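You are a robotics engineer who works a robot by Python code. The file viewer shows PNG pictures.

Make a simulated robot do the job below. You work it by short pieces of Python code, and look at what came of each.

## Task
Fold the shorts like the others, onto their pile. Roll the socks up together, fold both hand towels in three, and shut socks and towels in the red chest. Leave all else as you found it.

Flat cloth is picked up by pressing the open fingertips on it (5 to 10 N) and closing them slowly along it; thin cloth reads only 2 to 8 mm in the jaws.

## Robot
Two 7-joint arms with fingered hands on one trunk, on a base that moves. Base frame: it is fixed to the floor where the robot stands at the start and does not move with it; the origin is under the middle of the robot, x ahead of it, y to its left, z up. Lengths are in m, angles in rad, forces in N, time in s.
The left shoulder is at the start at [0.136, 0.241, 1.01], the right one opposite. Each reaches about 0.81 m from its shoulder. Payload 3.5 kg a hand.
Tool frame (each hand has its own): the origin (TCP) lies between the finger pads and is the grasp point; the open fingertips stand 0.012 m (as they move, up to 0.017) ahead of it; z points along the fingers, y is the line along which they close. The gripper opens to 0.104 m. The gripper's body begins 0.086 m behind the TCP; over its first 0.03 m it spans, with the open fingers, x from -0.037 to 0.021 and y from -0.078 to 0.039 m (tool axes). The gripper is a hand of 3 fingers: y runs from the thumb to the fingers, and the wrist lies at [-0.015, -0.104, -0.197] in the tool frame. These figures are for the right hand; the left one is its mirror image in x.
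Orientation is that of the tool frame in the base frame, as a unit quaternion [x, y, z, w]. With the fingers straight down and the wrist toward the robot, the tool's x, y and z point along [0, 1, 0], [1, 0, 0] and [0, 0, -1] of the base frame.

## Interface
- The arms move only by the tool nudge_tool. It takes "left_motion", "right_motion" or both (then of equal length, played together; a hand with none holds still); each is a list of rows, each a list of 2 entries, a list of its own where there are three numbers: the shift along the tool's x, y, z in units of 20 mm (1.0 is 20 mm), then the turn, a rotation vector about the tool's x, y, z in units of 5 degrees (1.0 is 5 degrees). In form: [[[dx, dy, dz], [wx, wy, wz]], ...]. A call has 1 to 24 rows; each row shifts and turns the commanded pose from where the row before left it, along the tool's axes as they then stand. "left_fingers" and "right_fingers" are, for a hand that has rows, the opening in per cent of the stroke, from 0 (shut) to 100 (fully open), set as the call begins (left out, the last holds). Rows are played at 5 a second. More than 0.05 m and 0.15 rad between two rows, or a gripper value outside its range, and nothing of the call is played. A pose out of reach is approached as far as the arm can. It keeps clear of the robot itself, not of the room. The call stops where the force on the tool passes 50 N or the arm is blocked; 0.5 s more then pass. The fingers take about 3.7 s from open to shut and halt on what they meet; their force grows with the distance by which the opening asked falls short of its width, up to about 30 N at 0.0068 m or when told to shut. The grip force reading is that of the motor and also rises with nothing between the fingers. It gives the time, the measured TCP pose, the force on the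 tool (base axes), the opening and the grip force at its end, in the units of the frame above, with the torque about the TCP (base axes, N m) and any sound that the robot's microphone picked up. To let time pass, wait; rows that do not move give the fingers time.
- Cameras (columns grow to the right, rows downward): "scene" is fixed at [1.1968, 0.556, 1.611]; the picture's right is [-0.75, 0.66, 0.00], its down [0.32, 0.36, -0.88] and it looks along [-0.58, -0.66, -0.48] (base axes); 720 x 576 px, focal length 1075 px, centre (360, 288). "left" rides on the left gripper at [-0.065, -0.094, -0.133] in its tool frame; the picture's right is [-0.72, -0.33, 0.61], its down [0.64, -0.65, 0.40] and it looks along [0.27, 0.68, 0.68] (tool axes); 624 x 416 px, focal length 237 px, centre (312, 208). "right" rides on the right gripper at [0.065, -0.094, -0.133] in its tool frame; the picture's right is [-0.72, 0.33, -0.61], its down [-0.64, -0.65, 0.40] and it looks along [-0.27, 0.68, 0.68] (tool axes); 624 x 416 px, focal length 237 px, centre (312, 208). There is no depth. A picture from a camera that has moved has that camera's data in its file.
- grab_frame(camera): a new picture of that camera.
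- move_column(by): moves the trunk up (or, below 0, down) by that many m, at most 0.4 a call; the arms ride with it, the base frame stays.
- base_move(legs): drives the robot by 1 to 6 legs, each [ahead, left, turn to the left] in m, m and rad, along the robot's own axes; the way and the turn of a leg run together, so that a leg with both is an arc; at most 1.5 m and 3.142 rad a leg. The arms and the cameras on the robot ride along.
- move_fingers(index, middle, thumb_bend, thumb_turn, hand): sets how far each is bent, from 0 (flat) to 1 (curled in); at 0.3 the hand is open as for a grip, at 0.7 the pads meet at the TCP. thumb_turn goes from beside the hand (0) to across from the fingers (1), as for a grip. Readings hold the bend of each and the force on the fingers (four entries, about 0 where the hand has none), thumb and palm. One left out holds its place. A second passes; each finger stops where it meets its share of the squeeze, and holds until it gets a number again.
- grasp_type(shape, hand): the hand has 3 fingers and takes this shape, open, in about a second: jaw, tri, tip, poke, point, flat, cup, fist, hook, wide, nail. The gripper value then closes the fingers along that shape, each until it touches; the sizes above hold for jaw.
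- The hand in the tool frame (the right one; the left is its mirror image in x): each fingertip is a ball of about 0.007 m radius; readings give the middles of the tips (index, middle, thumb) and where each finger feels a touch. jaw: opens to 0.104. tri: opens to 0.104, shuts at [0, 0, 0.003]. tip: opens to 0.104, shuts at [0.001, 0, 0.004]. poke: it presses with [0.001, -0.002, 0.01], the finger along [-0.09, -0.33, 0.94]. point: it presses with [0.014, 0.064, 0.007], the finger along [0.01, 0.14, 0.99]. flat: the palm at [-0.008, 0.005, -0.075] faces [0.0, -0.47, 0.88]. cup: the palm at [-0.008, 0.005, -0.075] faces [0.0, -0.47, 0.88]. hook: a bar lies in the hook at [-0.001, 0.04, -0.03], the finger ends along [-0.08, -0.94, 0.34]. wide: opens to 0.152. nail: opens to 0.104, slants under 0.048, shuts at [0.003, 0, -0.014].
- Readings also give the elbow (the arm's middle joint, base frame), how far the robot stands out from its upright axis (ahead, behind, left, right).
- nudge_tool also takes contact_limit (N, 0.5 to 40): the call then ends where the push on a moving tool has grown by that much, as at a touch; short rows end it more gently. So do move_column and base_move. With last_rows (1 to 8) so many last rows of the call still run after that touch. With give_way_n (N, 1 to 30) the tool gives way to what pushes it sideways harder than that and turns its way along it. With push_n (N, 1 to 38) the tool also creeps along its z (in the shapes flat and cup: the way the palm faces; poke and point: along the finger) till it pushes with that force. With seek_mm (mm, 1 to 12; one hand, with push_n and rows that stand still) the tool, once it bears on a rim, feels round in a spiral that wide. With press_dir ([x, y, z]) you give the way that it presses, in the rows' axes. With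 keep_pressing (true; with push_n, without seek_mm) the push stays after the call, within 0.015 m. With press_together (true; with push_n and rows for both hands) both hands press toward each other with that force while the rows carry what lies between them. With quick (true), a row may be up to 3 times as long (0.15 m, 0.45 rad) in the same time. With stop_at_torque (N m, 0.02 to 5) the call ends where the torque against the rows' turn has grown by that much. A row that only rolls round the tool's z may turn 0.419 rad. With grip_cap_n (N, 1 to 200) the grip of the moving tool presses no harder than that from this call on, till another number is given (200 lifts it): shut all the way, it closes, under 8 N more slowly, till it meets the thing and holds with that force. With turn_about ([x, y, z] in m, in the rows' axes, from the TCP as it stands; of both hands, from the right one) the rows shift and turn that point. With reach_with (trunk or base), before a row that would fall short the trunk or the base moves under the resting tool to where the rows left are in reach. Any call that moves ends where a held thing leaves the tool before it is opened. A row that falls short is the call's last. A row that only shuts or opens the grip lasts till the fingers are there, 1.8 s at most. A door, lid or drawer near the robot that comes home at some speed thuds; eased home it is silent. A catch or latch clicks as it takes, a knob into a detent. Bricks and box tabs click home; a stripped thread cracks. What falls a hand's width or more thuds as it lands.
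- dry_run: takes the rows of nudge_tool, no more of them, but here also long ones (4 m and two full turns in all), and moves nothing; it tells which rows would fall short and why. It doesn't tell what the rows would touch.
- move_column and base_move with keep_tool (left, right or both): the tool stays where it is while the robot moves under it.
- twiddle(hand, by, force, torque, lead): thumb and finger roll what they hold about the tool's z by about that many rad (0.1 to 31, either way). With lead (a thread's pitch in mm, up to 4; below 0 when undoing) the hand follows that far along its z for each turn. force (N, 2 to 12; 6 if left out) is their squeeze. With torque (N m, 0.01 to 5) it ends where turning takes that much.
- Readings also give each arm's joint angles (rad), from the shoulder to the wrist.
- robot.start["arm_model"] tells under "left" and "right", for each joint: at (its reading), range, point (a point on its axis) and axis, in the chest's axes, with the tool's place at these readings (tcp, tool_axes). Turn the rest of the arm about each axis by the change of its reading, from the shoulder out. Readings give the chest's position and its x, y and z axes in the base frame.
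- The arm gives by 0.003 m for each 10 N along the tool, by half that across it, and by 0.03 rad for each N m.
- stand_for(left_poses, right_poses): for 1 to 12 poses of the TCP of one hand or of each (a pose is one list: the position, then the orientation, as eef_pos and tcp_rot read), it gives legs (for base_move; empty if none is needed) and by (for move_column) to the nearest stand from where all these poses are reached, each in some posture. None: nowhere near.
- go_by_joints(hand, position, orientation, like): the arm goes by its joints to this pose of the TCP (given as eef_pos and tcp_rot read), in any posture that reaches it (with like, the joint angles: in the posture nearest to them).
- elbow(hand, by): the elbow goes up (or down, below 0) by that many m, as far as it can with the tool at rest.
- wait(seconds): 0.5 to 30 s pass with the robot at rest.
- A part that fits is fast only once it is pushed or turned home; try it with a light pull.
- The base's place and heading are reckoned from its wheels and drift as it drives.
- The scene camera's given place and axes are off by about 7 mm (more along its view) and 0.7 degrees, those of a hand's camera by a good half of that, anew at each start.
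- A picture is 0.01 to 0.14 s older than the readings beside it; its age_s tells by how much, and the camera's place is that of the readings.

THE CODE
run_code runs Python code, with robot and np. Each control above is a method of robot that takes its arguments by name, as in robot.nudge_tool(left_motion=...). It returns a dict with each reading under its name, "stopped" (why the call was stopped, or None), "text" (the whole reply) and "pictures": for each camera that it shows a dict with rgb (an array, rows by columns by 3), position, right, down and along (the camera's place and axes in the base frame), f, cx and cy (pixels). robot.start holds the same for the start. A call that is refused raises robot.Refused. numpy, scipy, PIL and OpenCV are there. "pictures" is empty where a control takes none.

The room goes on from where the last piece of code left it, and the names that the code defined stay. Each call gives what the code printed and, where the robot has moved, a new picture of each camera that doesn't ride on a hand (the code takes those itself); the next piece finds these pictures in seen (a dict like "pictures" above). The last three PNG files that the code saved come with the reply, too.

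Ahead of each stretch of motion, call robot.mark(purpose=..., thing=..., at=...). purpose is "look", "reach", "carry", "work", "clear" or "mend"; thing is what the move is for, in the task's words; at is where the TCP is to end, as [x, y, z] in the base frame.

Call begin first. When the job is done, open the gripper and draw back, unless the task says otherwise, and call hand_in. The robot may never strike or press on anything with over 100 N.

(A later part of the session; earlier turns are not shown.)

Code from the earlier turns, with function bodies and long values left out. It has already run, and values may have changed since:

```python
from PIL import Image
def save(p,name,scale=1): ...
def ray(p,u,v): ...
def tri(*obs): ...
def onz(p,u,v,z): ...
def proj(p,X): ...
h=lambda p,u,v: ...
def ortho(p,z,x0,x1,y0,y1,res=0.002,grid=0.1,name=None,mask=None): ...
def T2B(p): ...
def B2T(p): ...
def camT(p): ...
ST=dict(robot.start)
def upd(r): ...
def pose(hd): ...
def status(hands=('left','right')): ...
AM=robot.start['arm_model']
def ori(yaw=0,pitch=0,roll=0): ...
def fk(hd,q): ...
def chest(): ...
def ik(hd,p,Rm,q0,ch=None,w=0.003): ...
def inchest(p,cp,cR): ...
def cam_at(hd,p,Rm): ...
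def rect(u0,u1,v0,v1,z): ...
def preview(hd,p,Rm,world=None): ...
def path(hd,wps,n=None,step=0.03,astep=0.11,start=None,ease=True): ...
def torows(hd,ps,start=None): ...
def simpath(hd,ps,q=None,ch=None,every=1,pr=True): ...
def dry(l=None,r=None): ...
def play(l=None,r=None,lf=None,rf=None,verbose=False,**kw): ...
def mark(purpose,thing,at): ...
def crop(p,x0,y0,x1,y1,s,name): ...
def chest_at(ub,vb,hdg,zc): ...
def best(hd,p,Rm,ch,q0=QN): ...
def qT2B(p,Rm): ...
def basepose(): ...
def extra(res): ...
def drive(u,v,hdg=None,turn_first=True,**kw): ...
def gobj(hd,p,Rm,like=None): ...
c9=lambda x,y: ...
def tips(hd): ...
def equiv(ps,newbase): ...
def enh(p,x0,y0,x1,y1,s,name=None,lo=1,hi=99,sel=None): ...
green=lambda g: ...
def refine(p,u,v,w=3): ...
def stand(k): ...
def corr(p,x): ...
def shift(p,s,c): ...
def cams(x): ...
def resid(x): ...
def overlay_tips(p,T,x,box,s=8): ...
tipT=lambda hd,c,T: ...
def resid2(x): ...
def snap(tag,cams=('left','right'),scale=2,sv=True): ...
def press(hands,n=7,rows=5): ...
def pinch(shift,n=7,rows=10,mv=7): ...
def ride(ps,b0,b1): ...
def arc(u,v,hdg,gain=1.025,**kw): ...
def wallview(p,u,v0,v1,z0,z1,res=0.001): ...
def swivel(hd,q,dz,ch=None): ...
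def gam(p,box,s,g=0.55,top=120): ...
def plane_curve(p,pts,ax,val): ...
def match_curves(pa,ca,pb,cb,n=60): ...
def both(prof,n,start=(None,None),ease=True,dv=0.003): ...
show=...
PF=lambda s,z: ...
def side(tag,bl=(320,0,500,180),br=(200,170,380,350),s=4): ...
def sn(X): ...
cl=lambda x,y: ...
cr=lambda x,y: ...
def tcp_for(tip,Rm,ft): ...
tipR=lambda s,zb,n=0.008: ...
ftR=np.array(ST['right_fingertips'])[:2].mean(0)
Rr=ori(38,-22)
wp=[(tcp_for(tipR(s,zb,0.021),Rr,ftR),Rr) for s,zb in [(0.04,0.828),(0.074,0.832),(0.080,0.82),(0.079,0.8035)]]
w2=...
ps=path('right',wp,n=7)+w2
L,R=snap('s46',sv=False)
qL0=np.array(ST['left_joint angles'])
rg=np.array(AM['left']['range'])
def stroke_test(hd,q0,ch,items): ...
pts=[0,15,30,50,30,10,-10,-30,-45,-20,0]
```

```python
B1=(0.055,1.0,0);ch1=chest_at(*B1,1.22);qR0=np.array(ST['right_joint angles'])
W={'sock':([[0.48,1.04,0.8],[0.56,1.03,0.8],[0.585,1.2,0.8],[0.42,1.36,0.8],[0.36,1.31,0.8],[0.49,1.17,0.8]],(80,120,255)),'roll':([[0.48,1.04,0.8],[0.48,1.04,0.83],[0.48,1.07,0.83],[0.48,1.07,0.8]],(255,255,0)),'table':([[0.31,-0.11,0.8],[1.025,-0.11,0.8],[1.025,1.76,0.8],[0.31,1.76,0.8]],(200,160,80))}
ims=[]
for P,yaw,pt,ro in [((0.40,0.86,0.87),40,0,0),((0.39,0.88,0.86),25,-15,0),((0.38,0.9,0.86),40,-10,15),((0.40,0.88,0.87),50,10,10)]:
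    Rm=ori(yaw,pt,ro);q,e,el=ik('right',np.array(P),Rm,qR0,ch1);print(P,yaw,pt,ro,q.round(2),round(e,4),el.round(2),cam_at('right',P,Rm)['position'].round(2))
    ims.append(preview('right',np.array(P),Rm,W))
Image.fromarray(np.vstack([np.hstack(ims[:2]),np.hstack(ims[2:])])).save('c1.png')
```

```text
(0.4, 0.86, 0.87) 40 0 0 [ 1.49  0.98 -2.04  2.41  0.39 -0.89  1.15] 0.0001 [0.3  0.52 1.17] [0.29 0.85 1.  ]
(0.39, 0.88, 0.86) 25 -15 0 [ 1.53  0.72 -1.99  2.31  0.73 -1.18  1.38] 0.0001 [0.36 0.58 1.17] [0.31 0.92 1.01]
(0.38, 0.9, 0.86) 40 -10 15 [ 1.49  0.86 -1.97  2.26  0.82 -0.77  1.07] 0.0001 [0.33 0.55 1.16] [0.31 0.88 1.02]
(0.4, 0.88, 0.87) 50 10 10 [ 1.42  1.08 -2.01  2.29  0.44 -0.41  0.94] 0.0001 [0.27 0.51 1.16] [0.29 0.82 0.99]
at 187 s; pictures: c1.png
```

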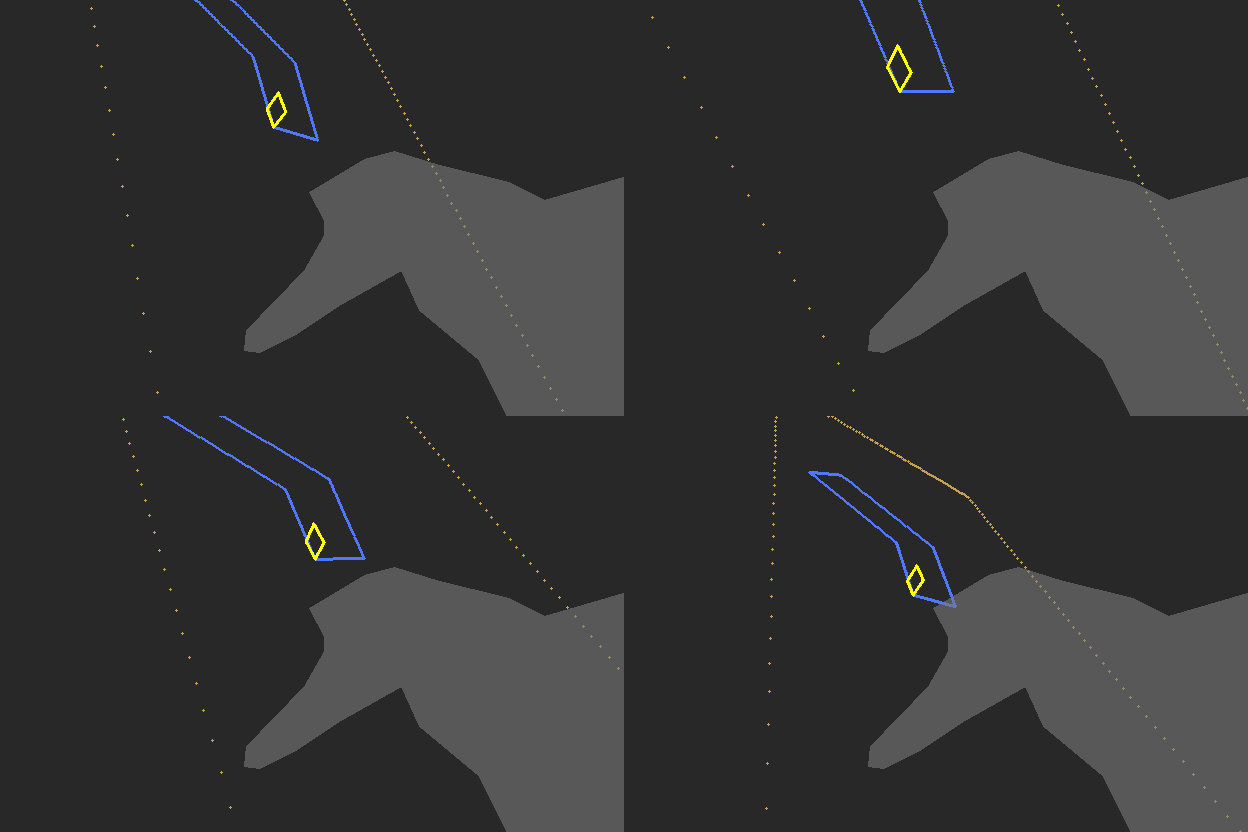

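```python
wpL=[((0.525,1.63,0.88),(-90,0,0)),((0.495,1.58,1.02),(-92,10,0)),((0.46,1.52,1.14),(-95,25,5)),((0.45,1.46,1.185),(-98,32,10)),((0.46,1.40,1.165),(-100,35,10)),((0.475,1.32,1.11),(-100,35,8)),((0.495,1.23,1.01),(-100,35,4)),((0.512,1.16,0.91),(-100,35,0)),((0.52,1.12,0.85),(-100,35,0))]
wpL=[(np.array(p),ori(*o)) for p,o in wpL]
psL=path('left',wpL,step=0.035);print(len(psL))
simpath('left',psL,every=2)
cp,cR=chest()
psR=path('right',[(np.array([0.335,1.39,0.875]),ori(38,-20)),(np.array([0.40,1.2,0.90]),ori(40,-5)),(np.array([0.41,0.93,0.875]),ori(42,5,5))],n=15)
simpath('right',psR,every=3)
dry(l=psL[:24],r=(psR+[psR[-1]]*24)[:24])
```

```text
32
0 [0.533 1.64  0.82 ] [ 1.02  0.48 -0.48  1.22  1.35 -1.73 -1.33] 0.0 [0.27 1.75 0.96]
2 [0.53  1.636 0.849] [ 1.05  0.49 -0.47  1.29  1.37 -1.77 -1.25] 0.0 [0.28 1.76 0.97]
4 [0.522 1.625 0.9  ] [ 1.09  0.49 -0.44  1.38  1.43 -1.85 -1.13] 0.0 [0.28 1.76 0.98]
6 [0.508 1.603 0.963] [ 1.16  0.47 -0.38  1.46  1.55 -1.92 -0.97] 0.0 [0.29 1.76 1.  ]
8 [0.494 1.578 1.025] [ 1.23  0.44 -0.33  1.52  1.66 -1.95 -0.81] 0.0 [0.31 1.75 1.01]
10 [0.475 1.551 1.088] [ 1.29  0.4  -0.26  1.59  1.77 -1.92 -0.67] 0.0 [0.32 1.74 1.03]
12 [0.459 1.518 1.143] [ 1.34  0.34 -0.21  1.65  1.83 -1.84 -0.55] 0.0 [0.33 1.73 1.04]
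14 [0.45  1.463 1.185] [ 1.38  0.24 -0.22  1.72  1.8  -1.71 -0.47] 0.0 [0.35 1.7  1.05]
16 [0.46  1.399 1.165] [ 1.32  0.12 -0.3   1.71  1.7  -1.6  -0.52] 0.0 [0.35 1.67 1.02]
18 [0.471 1.342 1.128] [ 1.26  0.03 -0.41  1.67  1.6  -1.52 -0.58] 0.0 [0.35 1.63 1.01]
20 [0.481 1.292 1.084] [ 1.2  -0.06 -0.51  1.58  1.52 -1.44 -0.67] 0.0 [0.34 1.6  0.99]
22 [0.491 1.248 1.032] [ 1.14 -0.14 -0.58  1.43  1.47 -1.37 -0.8 ] 0.0 [0.33 1.58 0.98]
24 [0.501 1.207 0.979] [ 1.11 -0.23 -0.64  1.22  1.46 -1.3  -0.96] 0.0 [0.33 1.55 0.97]
26 [0.51  1.168 0.923] [ 1.13 -0.35 -0.65  0.89  1.48 -1.25 -1.19] 0.0 [0.32 1.51 0.98]
28 [0.516 1.139 0.879] [ 1.36 -0.37 -1.3   0.52  2.3  -0.99 -1.52] 0.0023 [0.34 1.5  1.03]
30 [0.519 1.123 0.855] [ 1.39 -0.37 -1.57  0.53  2.62 -0.87 -1.63] 0.0145 [0.34 1.5  1.03]
31 [0.52 1.12 0.85] [ 1.38 -0.37 -1.57  0.54  2.62 -0.85 -1.64] 0.0171 [0.34 1.5  1.03]
0 [0.329 1.399 0.842] [ 1.67  0.23 -1.74  2.21  1.11 -1.45  1.5 ] 0.0 [0.44 1.12 1.1 ]
3 [0.358 1.343 0.89 ] [ 1.77  0.5  -1.67  2.42  1.11 -1.44  1.42] 0.0 [0.43 1.04 1.13]
6 [0.399 1.211 0.9  ] [ 1.79  1.18 -1.69  2.48  1.2  -1.13  0.81] 0.0255 [0.32 0.88 1.13]
9 [0.406 1.093 0.897] [ 1.77  1.79 -1.73  2.48  1.41 -0.85  0.14] 0.0054 [0.14 0.82 1.13]
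12 [0.41  0.971 0.883] [ 1.86  2.05 -1.84  2.15  1.9  -0.87 -0.65] 0.0 [0.07 0.83 1.11]
14 [0.41  0.93  0.875] [ 1.92  2.06 -1.89  1.99  2.03 -0.94 -0.86] 0.0 [0.07 0.83 1.1 ]
right hand would fall short: row 6, 7, 8, 9, 10, 11, 12, 13, 14, 15 (row 6: joint 4 at its end (1 is at the shoulder); short by 0.046 m and 0.052 rad; another posture of the arm reaches the last pose; with reach_with the robot looks for a place from which the rows are in reach)
left fingertips at the last pose, as now bent (base frame): [[0.868, 0.987, 1.001], [0.883, 0.981, 1.002], [0.881, 0.997, 0.992]]
right fingertips at the last pose, as now bent (base frame): [[0.726, 0.757, 0.877], [0.732, 0.741, 0.876], [0.669, 0.727, 0.871]]
at 187 s; pictures: scene
```

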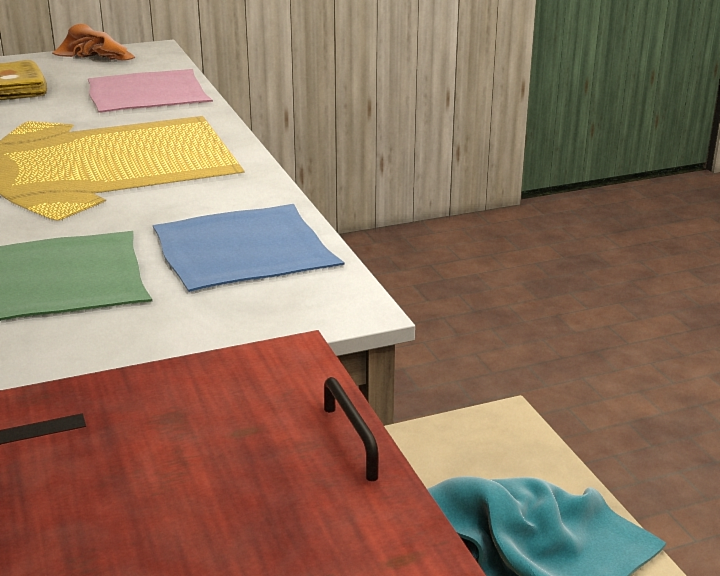

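```python
mark('work','socks',[0.45,1.46,1.185])
res=upd(robot.move_column(by=0.087));extra(res);status()
wpL=[((0.495,1.58,1.02),(-92,10,0)),((0.46,1.52,1.14),(-95,22,5)),((0.45,1.46,1.185),(-98,28,10))]
wpL=[(np.array(p),ori(*o)) for p,o in wpL]
psL=path('left',wpL,step=0.03)
psR=path('right',[(np.array([0.42,1.25,0.90]),ori(50,0,5))],n=len(psL))
q,w,ez=simpath('left',psL,every=4);q2,w2,ez2=simpath('right',psR,every=3)
if max(w,w2)<0.004:
    play(l=psL,r=psR);status()
    L,R=snap('s47',sv=False);show(L,R,top=200)
```

```text
t 188.6 stopped None
left p [0.5344 1.641  0.8972] y [ 0. -1.  0.] z [-0. -0. -1.] F [-0.3  0.1 -0.6] gap 0.0 gf 29.8 elb [0.27 1.73 1.06] q [ 1.02  0.38 -0.44  0.99  1.24 -1.74 -1.46]
right p [0.3279 1.4017 0.9119] y [ 0.73  0.57 -0.38] z [-0.3  -0.23 -0.93] F [ 0.  -0.1  0.6] gap 0.0496 gf 0.2 elb [0.39 1.11 1.09] q [ 1.24  0.26 -1.48  2.1   0.94 -1.68  1.23]
base [0.0189 1.3467] 0.137 chest [0.0622 1.354  1.2203] out [0.62, 0.24, 0.41, 0.35] travel [-0.314, 0.44]
0 [0.532 1.637 0.905] [ 1.02  0.38 -0.42  1.02  1.25 -1.75 -1.43] 0.0 [0.27 1.73 1.06]
4 [0.504 1.594 0.992] [ 1.    0.38 -0.33  1.32  1.41 -1.88 -1.16] 0.0 [0.27 1.73 1.06]
8 [0.474 1.549 1.09 ] [ 1.04  0.34 -0.22  1.54  1.58 -1.93 -0.88] 0.0 [0.28 1.72 1.07]
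12 [0.453 1.485 1.17 ] [ 1.1   0.22 -0.18  1.69  1.65 -1.84 -0.69] 0.0 [0.3  1.69 1.08]
14 [0.45  1.46  1.185] [ 1.11  0.18 -0.19  1.72  1.64 -1.79 -0.66] 0.0 [0.3  1.68 1.08]
0 [0.33  1.398 0.912] [ 1.24  0.28 -1.48  2.11  0.93 -1.67  1.22] 0.0 [0.39 1.1  1.09]
3 [0.349 1.367 0.909] [ 1.23  0.45 -1.47  2.22  0.87 -1.56  1.13] 0.0 [0.38 1.05 1.09]
6 [0.37  1.332 0.906] [ 1.2   0.65 -1.46  2.29  0.82 -1.4   1.01] 0.0 [0.36 0.99 1.1 ]
9 [0.392 1.297 0.904] [ 1.17  0.85 -1.45  2.33  0.8  -1.19  0.86] 0.0 [0.34 0.94 1.11]
12 [0.413 1.262 0.901] [ 1.15  1.04 -1.44  2.31  0.83 -0.95  0.69] 0.0 [0.3  0.9  1.13]
14 [0.42 1.25 0.9 ] [ 1.14  1.09 -1.44  2.3   0.86 -0.87  0.62] 0.0 [0.29 0.89 1.14]
>> left joints allow a turn about the tool's z of: [2.269, -4.189] | right joints allow a turn about the tool's z of: [2.094, -3.665]
t 192.4 stopped None
left p [0.4484 1.461  1.1858] y [-0.13 -0.88  0.47] z [ 0.11 -0.48 -0.87] F [ 0.5 -0.7 -0.3] gap 0.0 gf 29.8 elb [0.29 1.73 1.1 ] q [ 1.18  0.39 -0.41  1.73  1.82 -1.57 -0.69]
right p [0.4197 1.2501 0.9017] y [ 0.64  0.77 -0.  ] z [-0.06  0.05 -1.  ] F [-0.1  0.4  0.3] gap 0.0496 gf 0.2 elb [0.29 0.89 1.13] q [ 1.12  1.09 -1.41  2.3   0.87 -0.89  0.61]
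base [0.0189 1.3467] 0.137 chest [0.0618 1.354  1.2192] out [0.52, 0.24, 0.42, 0.56] travel [-0.314, 0.44]
at 192 s; pictures: scene, c1.png
```

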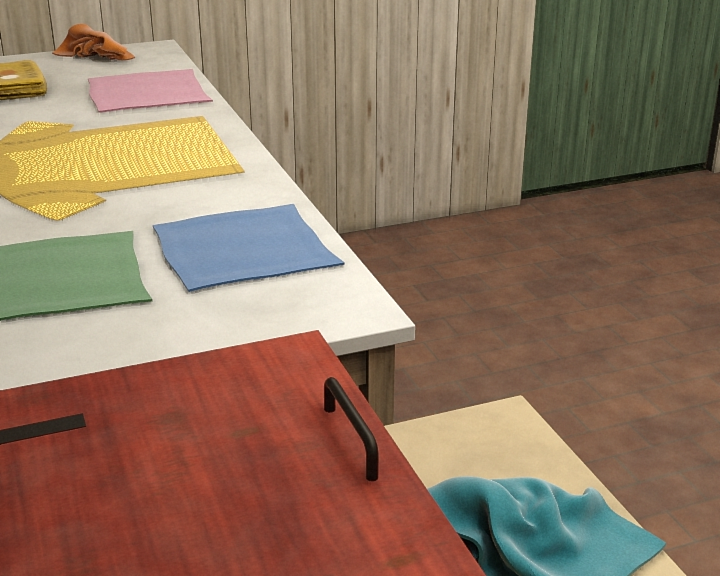

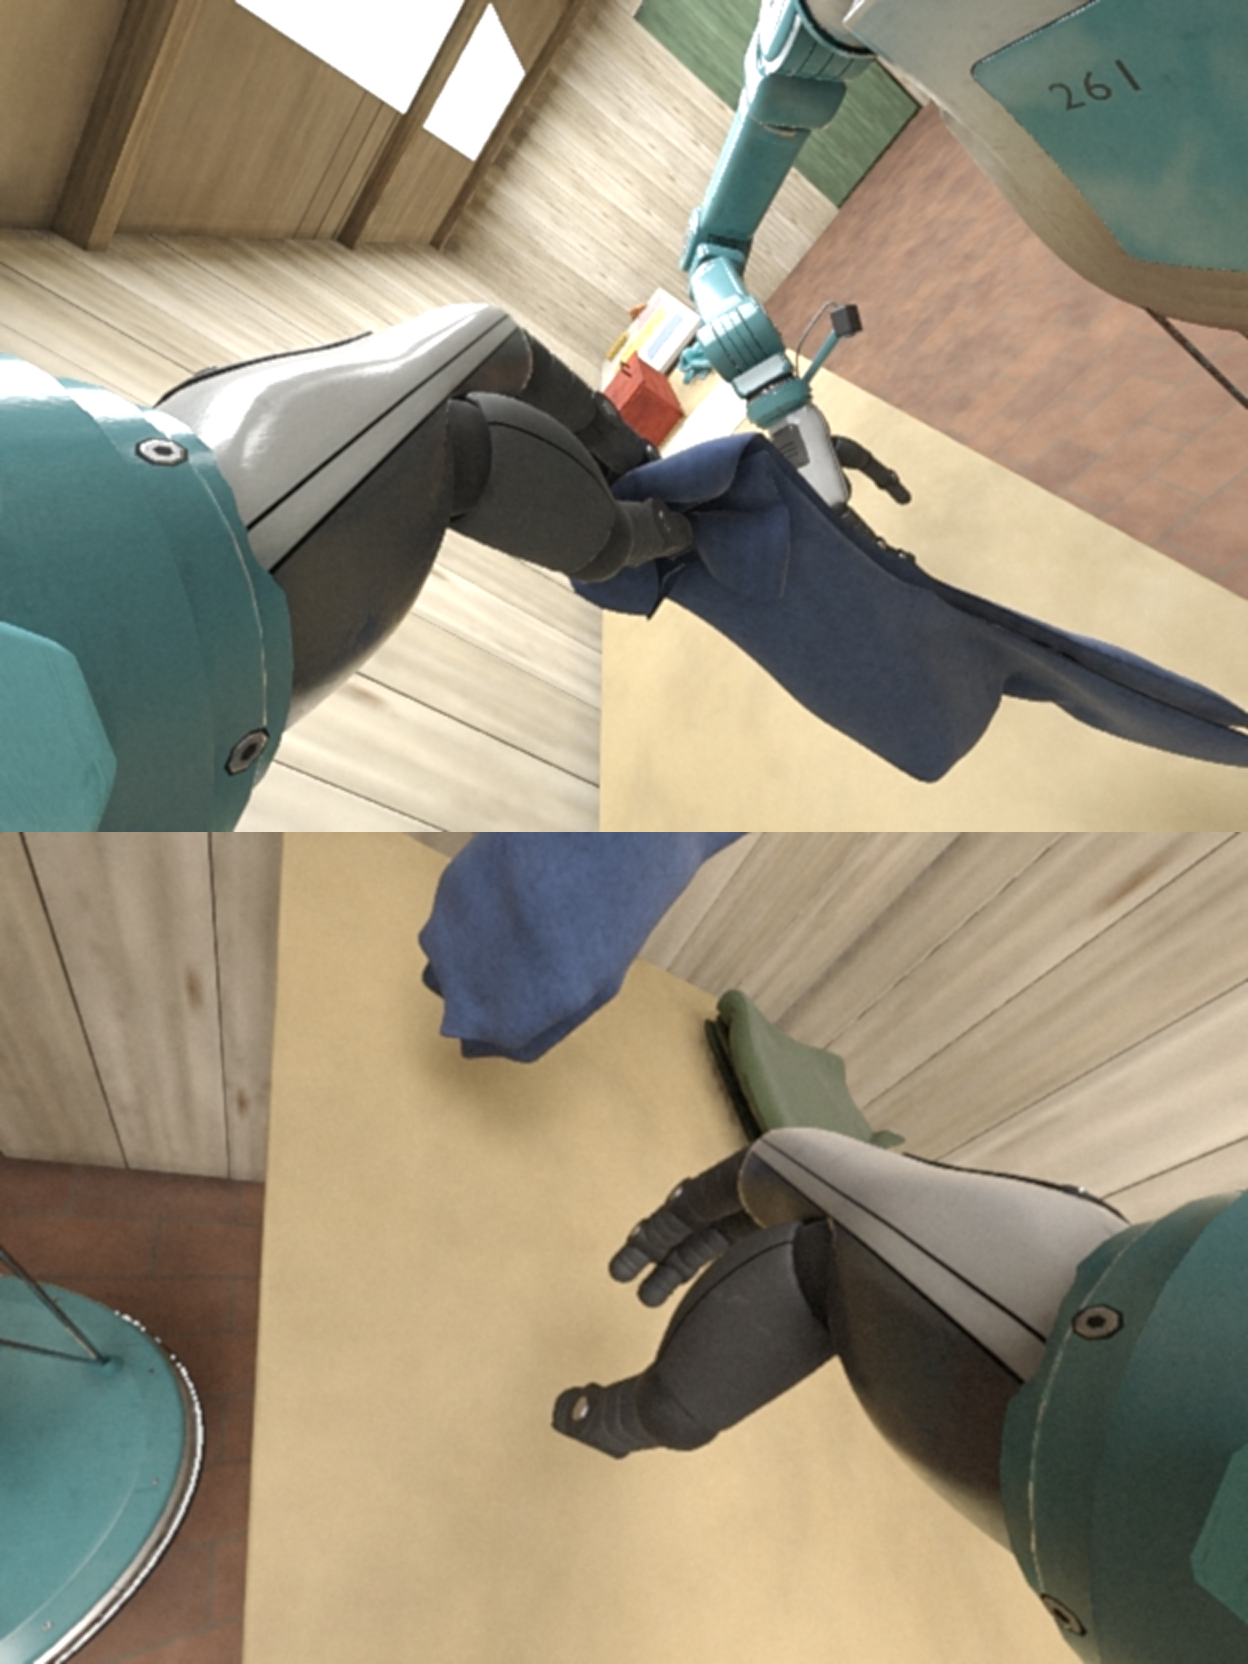

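```python
for px in [(445,1035),(530,1062),(420,940),(615,995)]:
    o,d=ray(R,px[0]/2,(px[1]-832)/2);print(px,[(o+d*(vv-o[1])/d[1]).round(3) for vv in (1.43,1.46,1.49)])
print('heel ray',[onz(L,930/2,780/2,z).round(3) for z in (1.08,1.05,1.02)],'foot',[onz(L,1240/2,745/2,z).round(3) for z in (0.95,0.9,0.86)])
arc(0.055,1.08,0,keep_tool='left');status()
L,R=snap('s48',sv=False);show(L,R,top=200)
```

```text
(445, 1035) [array([0.384, 1.43 , 0.866]), array([0.394, 1.46 , 0.841]), array([0.403, 1.49 , 0.817])]
(530, 1062) [array([0.434, 1.43 , 0.865]), array([0.45 , 1.46 , 0.841]), array([0.467, 1.49 , 0.816])]
(420, 940) [array([0.361, 1.43 , 0.91 ]), array([0.367, 1.46 , 0.892]), array([0.374, 1.49 , 0.874])]
(615, 995) [array([0.458, 1.43 , 0.923]), array([0.477, 1.46 , 0.907]), array([0.497, 1.49 , 0.891])]
heel ray [array([0.452, 1.517, 1.08 ]), array([0.463, 1.499, 1.05 ]), array([0.475, 1.482, 1.02 ])] foot [array([0.386, 1.492, 0.95 ]), array([0.386, 1.471, 0.9  ]), array([0.386, 1.455, 0.86 ])]
legs [[0.018256149202865782, -0.2754311830490259, -0.13708453339088864]]
t 201.8 stopped None
left p [0.4465 1.4664 1.1865] y [-0.13 -0.88  0.46] z [ 0.11 -0.48 -0.87] F [-0.9 -1.2  0. ] gap 0.0 gf 29.9 elb [0.25 1.58 1.14] q [ 0.94  1.03  0.03  1.4   2.26 -2.01 -1.08]
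right p [0.4398 0.9286 0.9017] y [ 0.74  0.67 -0.  ] z [-0.06  0.06 -1.  ] F [-0.2  0.2  0.1] gap 0.0496 gf 0.0 elb [0.26 0.59 1.13] q [ 1.12  1.09 -1.41  2.3   0.87 -0.89  0.61]
base [0.0565 1.0816] 0.005 chest [0.0988 1.0798 1.2198] out [0.45, 0.24, 0.62, 0.56] travel [-0.314, 0.44]
at 202 s; pictures: scene, c1.png
```

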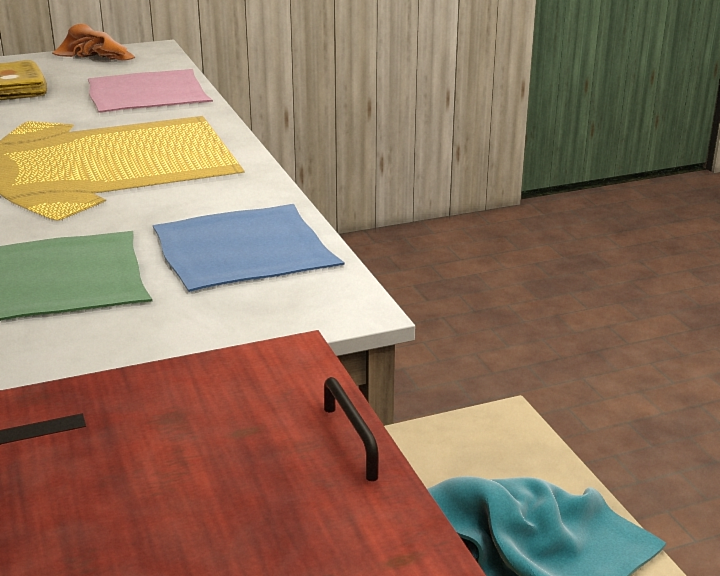

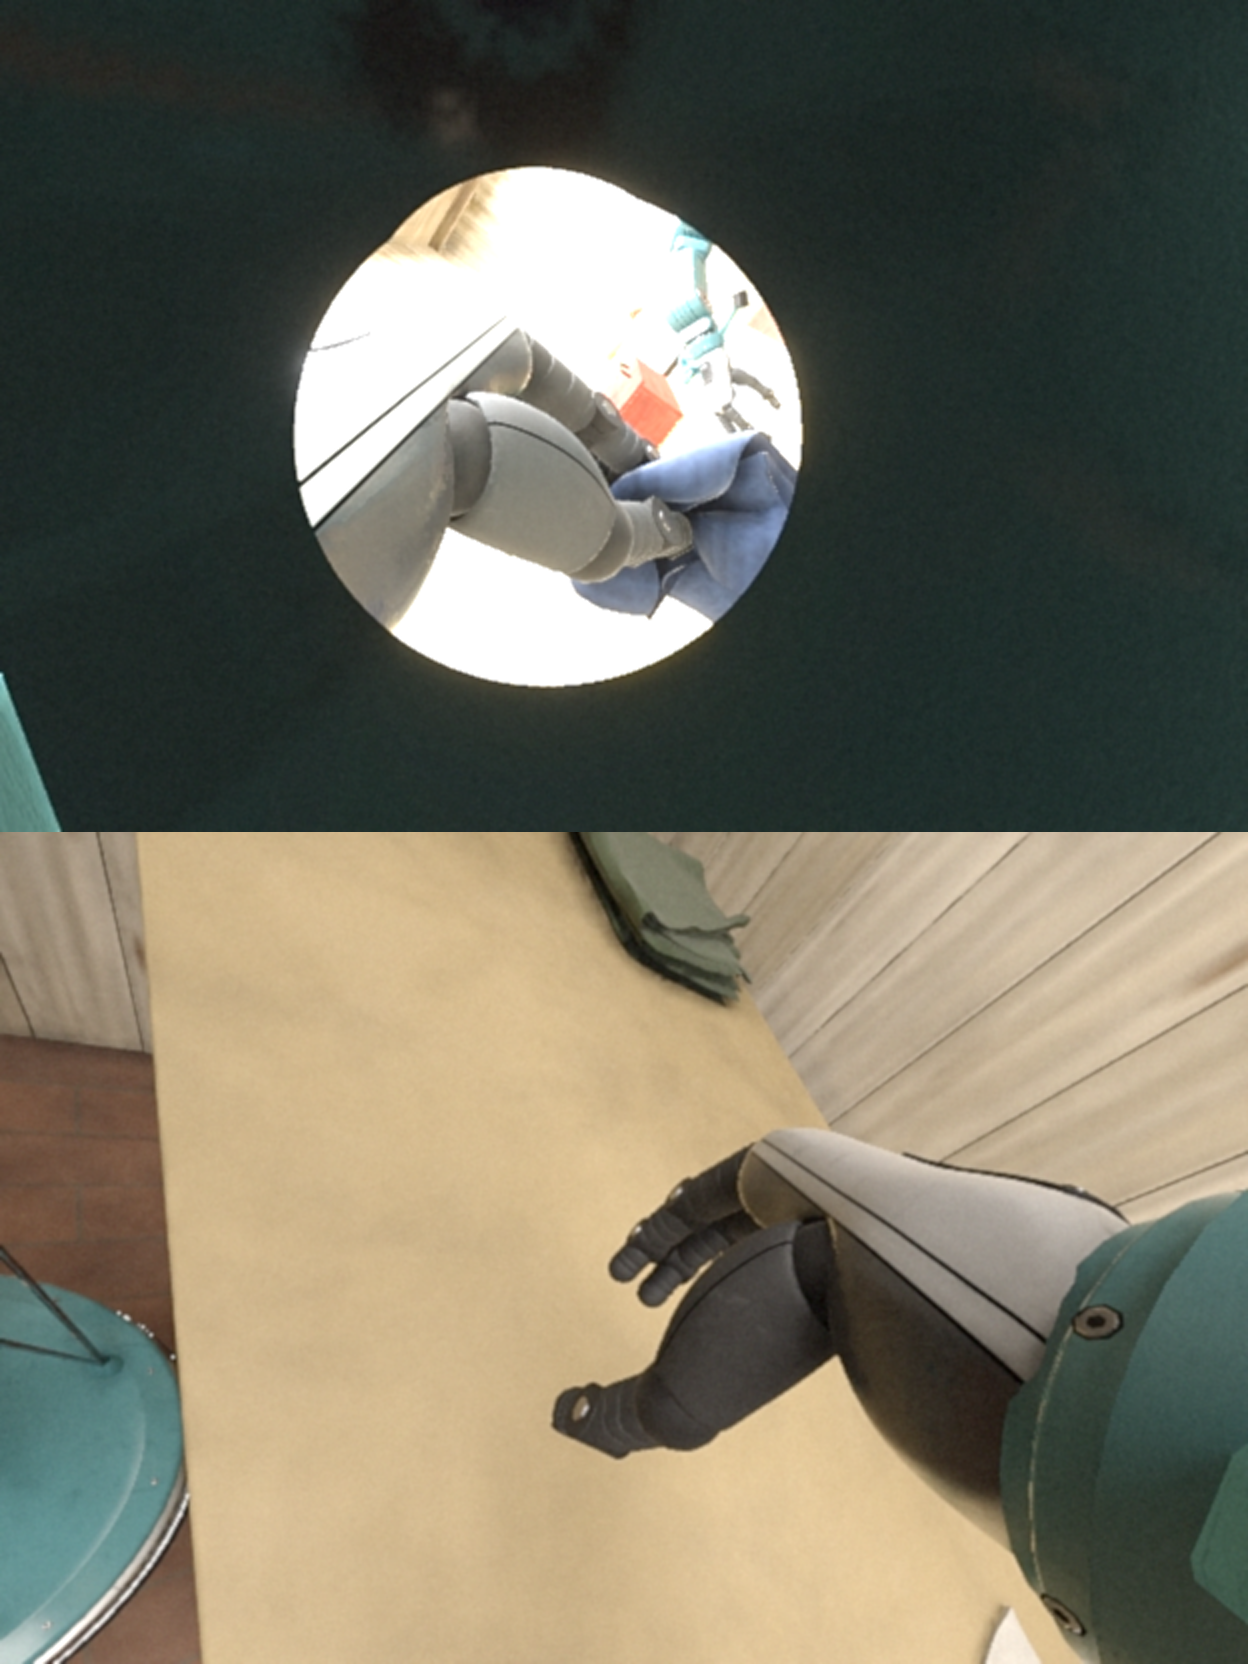

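```python
wpL=[((0.455,1.42,1.15),(-99,30,8)),((0.465,1.36,1.12),(-100,32,6)),((0.48,1.28,1.05),(-100,34,4)),((0.495,1.20,0.96),(-100,36,2)),((0.51,1.135,0.88),(-100,40,0)),((0.517,1.10,0.845),(-100,45,0)),((0.518,1.096,0.832),(-100,49,0))]
wpL=[(np.array(p),ori(*o)) for p,o in wpL]
psL=path('left',wpL,step=0.028);print(len(psL))
psR=path('right',[(np.array([0.41,0.93,0.875]),ori(42,5,5))],n=8)
q,w,ez=simpath('left',psL,every=3);dry(l=psL,r=psR+[psR[-1]]*(len(psL)-8))
mark('work','socks',wpL[-1][0])
if w<0.004 and len(psL)<=24:
    play(l=psL,r=psR);status()
    L,R=snap('s49',sv=False);show(L,R,top=170)
```

```text
23
0 [0.447 1.462 1.182] [ 0.92  1.06  0.    1.42  2.28 -1.98 -1.1 ] 0.0 [0.24 1.58 1.14]
3 [0.455 1.418 1.149] [ 0.81  0.99 -0.01  1.53  2.26 -1.87 -1.09] 0.0 [0.25 1.57 1.11]
6 [0.467 1.348 1.112] [ 0.76  0.86 -0.09  1.64  2.19 -1.74 -1.06] 0.0 [0.26 1.55 1.08]
9 [0.479 1.288 1.058] [ 0.69  0.74 -0.19  1.68  2.07 -1.63 -1.11] 0.0 [0.26 1.52 1.04]
12 [0.489 1.233 0.999] [ 0.65  0.61 -0.3   1.63  1.96 -1.55 -1.19] 0.0 [0.27 1.49 1.01]
15 [0.499 1.182 0.938] [ 0.63  0.47 -0.39  1.47  1.87 -1.49 -1.33] 0.0 [0.28 1.45 0.99]
18 [0.511 1.131 0.876] [ 0.66  0.3  -0.46  1.17  1.83 -1.47 -1.54] 0.0 [0.29 1.4  0.98]
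21 [0.518 1.097 0.837] [ 0.73  0.14 -0.46  0.79  1.87 -1.51 -1.81] 0.0 [0.31 1.35 0.99]
22 [0.518 1.096 0.832] [ 0.74  0.13 -0.45  0.71  1.88 -1.53 -1.86] 0.0 [0.31 1.35 0.99]
every row is in reach
left fingertips at the last pose, as now bent (base frame): [[0.847, 0.856, 0.833], [0.861, 0.849, 0.832], [0.858, 0.863, 0.821]]
right fingertips at the last pose, as now bent (base frame): [[0.726, 0.757, 0.874], [0.733, 0.741, 0.873], [0.668, 0.726, 0.869]]
>> left joints allow a turn about the tool's z of: [0.175, -1.222] | right joints allow a turn about the tool's z of: [1.222, -4.014]
t 207.6 stopped None
left p [0.5179 1.0956 0.8324] y [-0.11 -0.64  0.76] z [-0.13 -0.74 -0.65] F [0.7 0.  1.1] gap 0.0 gf 29.8 elb [0.32 1.35 0.99] q [ 0.75  0.14 -0.5   0.7   1.93 -1.52 -1.88]
right p [0.4106 0.9296 0.8753] y [0.74 0.66 0.09] z [ 0.    0.12 -0.99] F [-0.   0.1  0.7] gap 0.0496 gf 0.1 elb [0.23 0.57 1.12] q [ 0.94  1.16 -1.42  2.37  0.58 -0.75  0.74]
base [0.0566 1.0817] 0.005 chest [0.0989 1.0802 1.2204] out [0.56, 0.24, 0.34, 0.57] travel [-0.314, 0.44]
at 208 s; pictures: scene, c1.png
```

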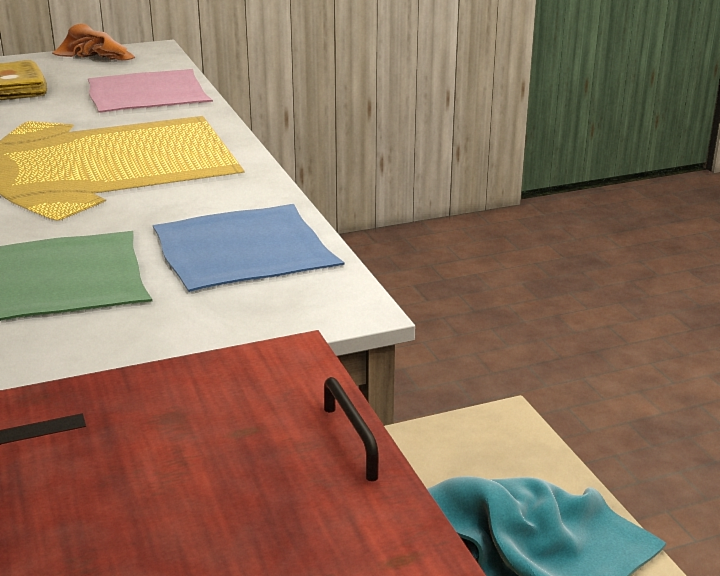

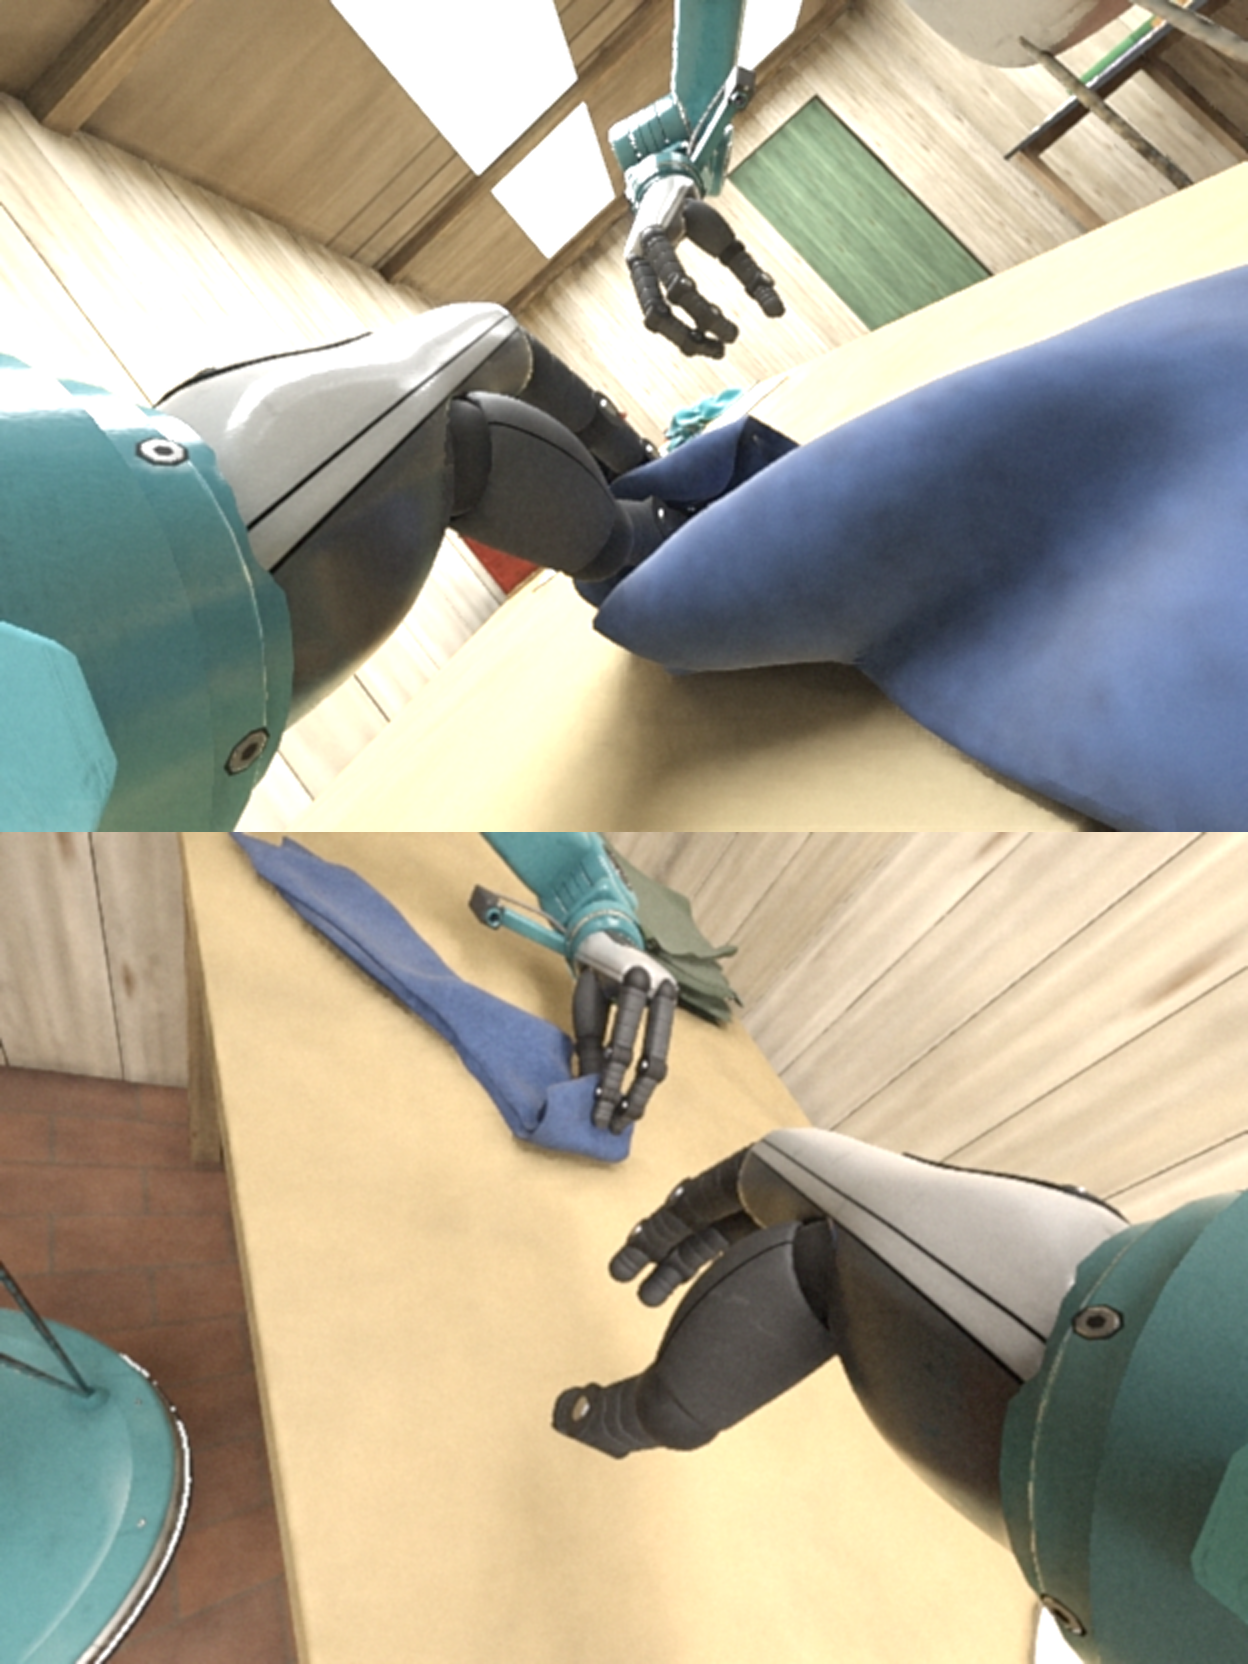

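```python
oa=ortho(R,0.805,0.30,0.66,1.02,1.52,0.0005,0.05)
Image.fromarray((np.clip(oa/170,0,1)**0.8*255).astype(np.uint8)).save('c2.png')
Image.fromarray(gam(R,(100,0,360,180),5,0.7,150)).save('c1.png')
print(tips('left'))
print('heel',tri(h(L,595,626),h(R,572,1040-832)))
```

```text
[[0.5111 1.0896 0.8331]
 [0.5271 1.0872 0.8323]
 [0.5184 1.1007 0.8224]]
heel (array([0.528 , 1.1774, 0.8304]), [0.0004, 0.0004])
at 208 s; pictures: c2.png, c1.png
```

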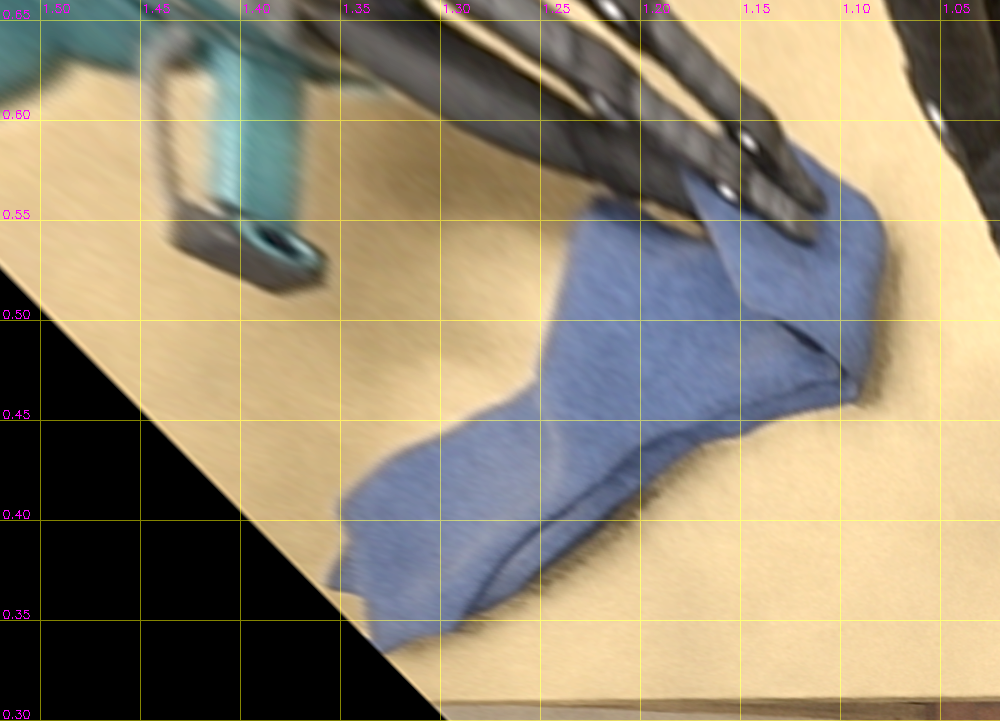

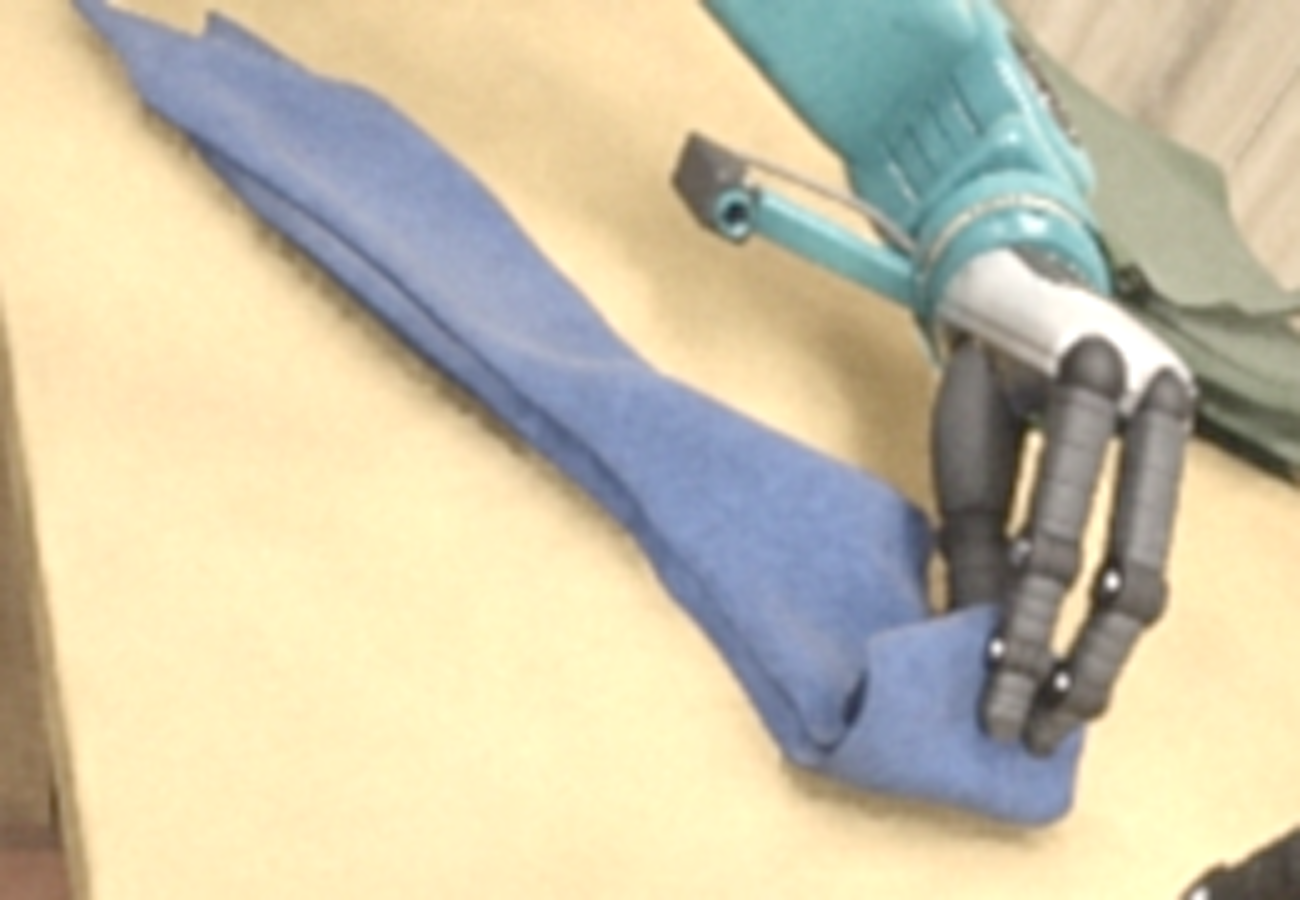

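```python
R70=ori(-70,49)
p1=np.array([0.516,1.088,0.827])
ps=path('left',[(p1,R70)],n=6)
y=R70[:,1];fw=-ori(-70,0)[:,1]
p2=p1+y*0.014
ps2=[(p1+y*0.014*k/5,R70) for k in range(1,6)]
p3=p2+fw*0.045+[0,0,0.003]
ps3=path('left',[(p3,R70),(p3+fw*0.005+[0,0,0.03],ori(-70,35)),(p1+fw*0.02+[0,0,0.06],ori(-70,0))],start=(p2,R70),n=11)
q,w,ez=simpath('left',ps+ps2+ps3,every=3)
if w<0.004:
    mark('work','socks',p1);play(l=ps)
    L,R=snap('s50',sv=False);a=gam(R,(100,0,360,180),3,0.7,150)
    mark('clear','socks',ps3[-1][0]);play(l=ps2+ps3,lf=28);status(['left'])
    L,R=snap('s51',sv=False)
    Image.fromarray(np.hstack([a,gam(R,(100,0,360,180),3,0.7,150)])).save('c2.png')
    Image.fromarray(gam(L,(0,0,624,416),2,0.7,150)).save('c1.png')
```

```text
0 [0.518 1.095 0.832] [ 0.68  0.17 -0.48  0.84  1.93 -1.44 -1.82] 0.0 [0.3  1.36 0.98]
3 [0.517 1.09  0.829] [ 0.41  0.22 -0.4   1.24  1.88 -1.09 -1.68] 0.0 [0.23 1.38 0.94]
6 [0.517 1.086 0.829] [ 0.28  0.22 -0.38  1.41  1.81 -0.89 -1.62] 0.0 [0.19 1.38 0.93]
9 [0.519 1.081 0.835] [ 0.29  0.22 -0.39  1.42  1.8  -0.88 -1.59] 0.0 [0.2  1.38 0.93]
12 [0.505 1.119 0.84 ] [ 0.23  0.3  -0.34  1.5   1.84 -0.92 -1.58] 0.0 [0.18 1.4  0.93]
15 [0.502 1.126 0.873] [ 0.33  0.44 -0.46  1.8   1.39 -0.89 -0.95] 0.0 [0.2  1.44 0.95]
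18 [0.504 1.12  0.884] [ 0.53  0.41 -0.59  1.86  1.03 -1.17 -0.52] 0.0 [0.25 1.43 0.97]
21 [0.509 1.107 0.887] [ 0.71  0.3  -0.72  1.79  0.89 -1.4  -0.35] 0.0 [0.3  1.39 0.99]
>> left joints allow a turn about the tool's z of: [5.061, -0.524]
>> left joints allow a turn about the tool's z of: [2.793, -1.745]
t 212.9 stopped None
left p [0.5092 1.1071 0.8873] y [ 0.34 -0.94  0.  ] z [-0. -0. -1.] F [-0.2 -0.2  0.4] gap 0.0292 gf 0.1 elb [0.31 1.41 1.  ] q [ 0.78  0.38 -0.83  1.79  0.96 -1.31 -0.28]
base [0.0566 1.0818] 0.005 chest [0.0989 1.0804 1.22  ] out [0.49, 0.24, 0.4, 0.57] travel [-0.314, 0.44]
at 213 s; pictures: scene, c2.png, c1.png
```

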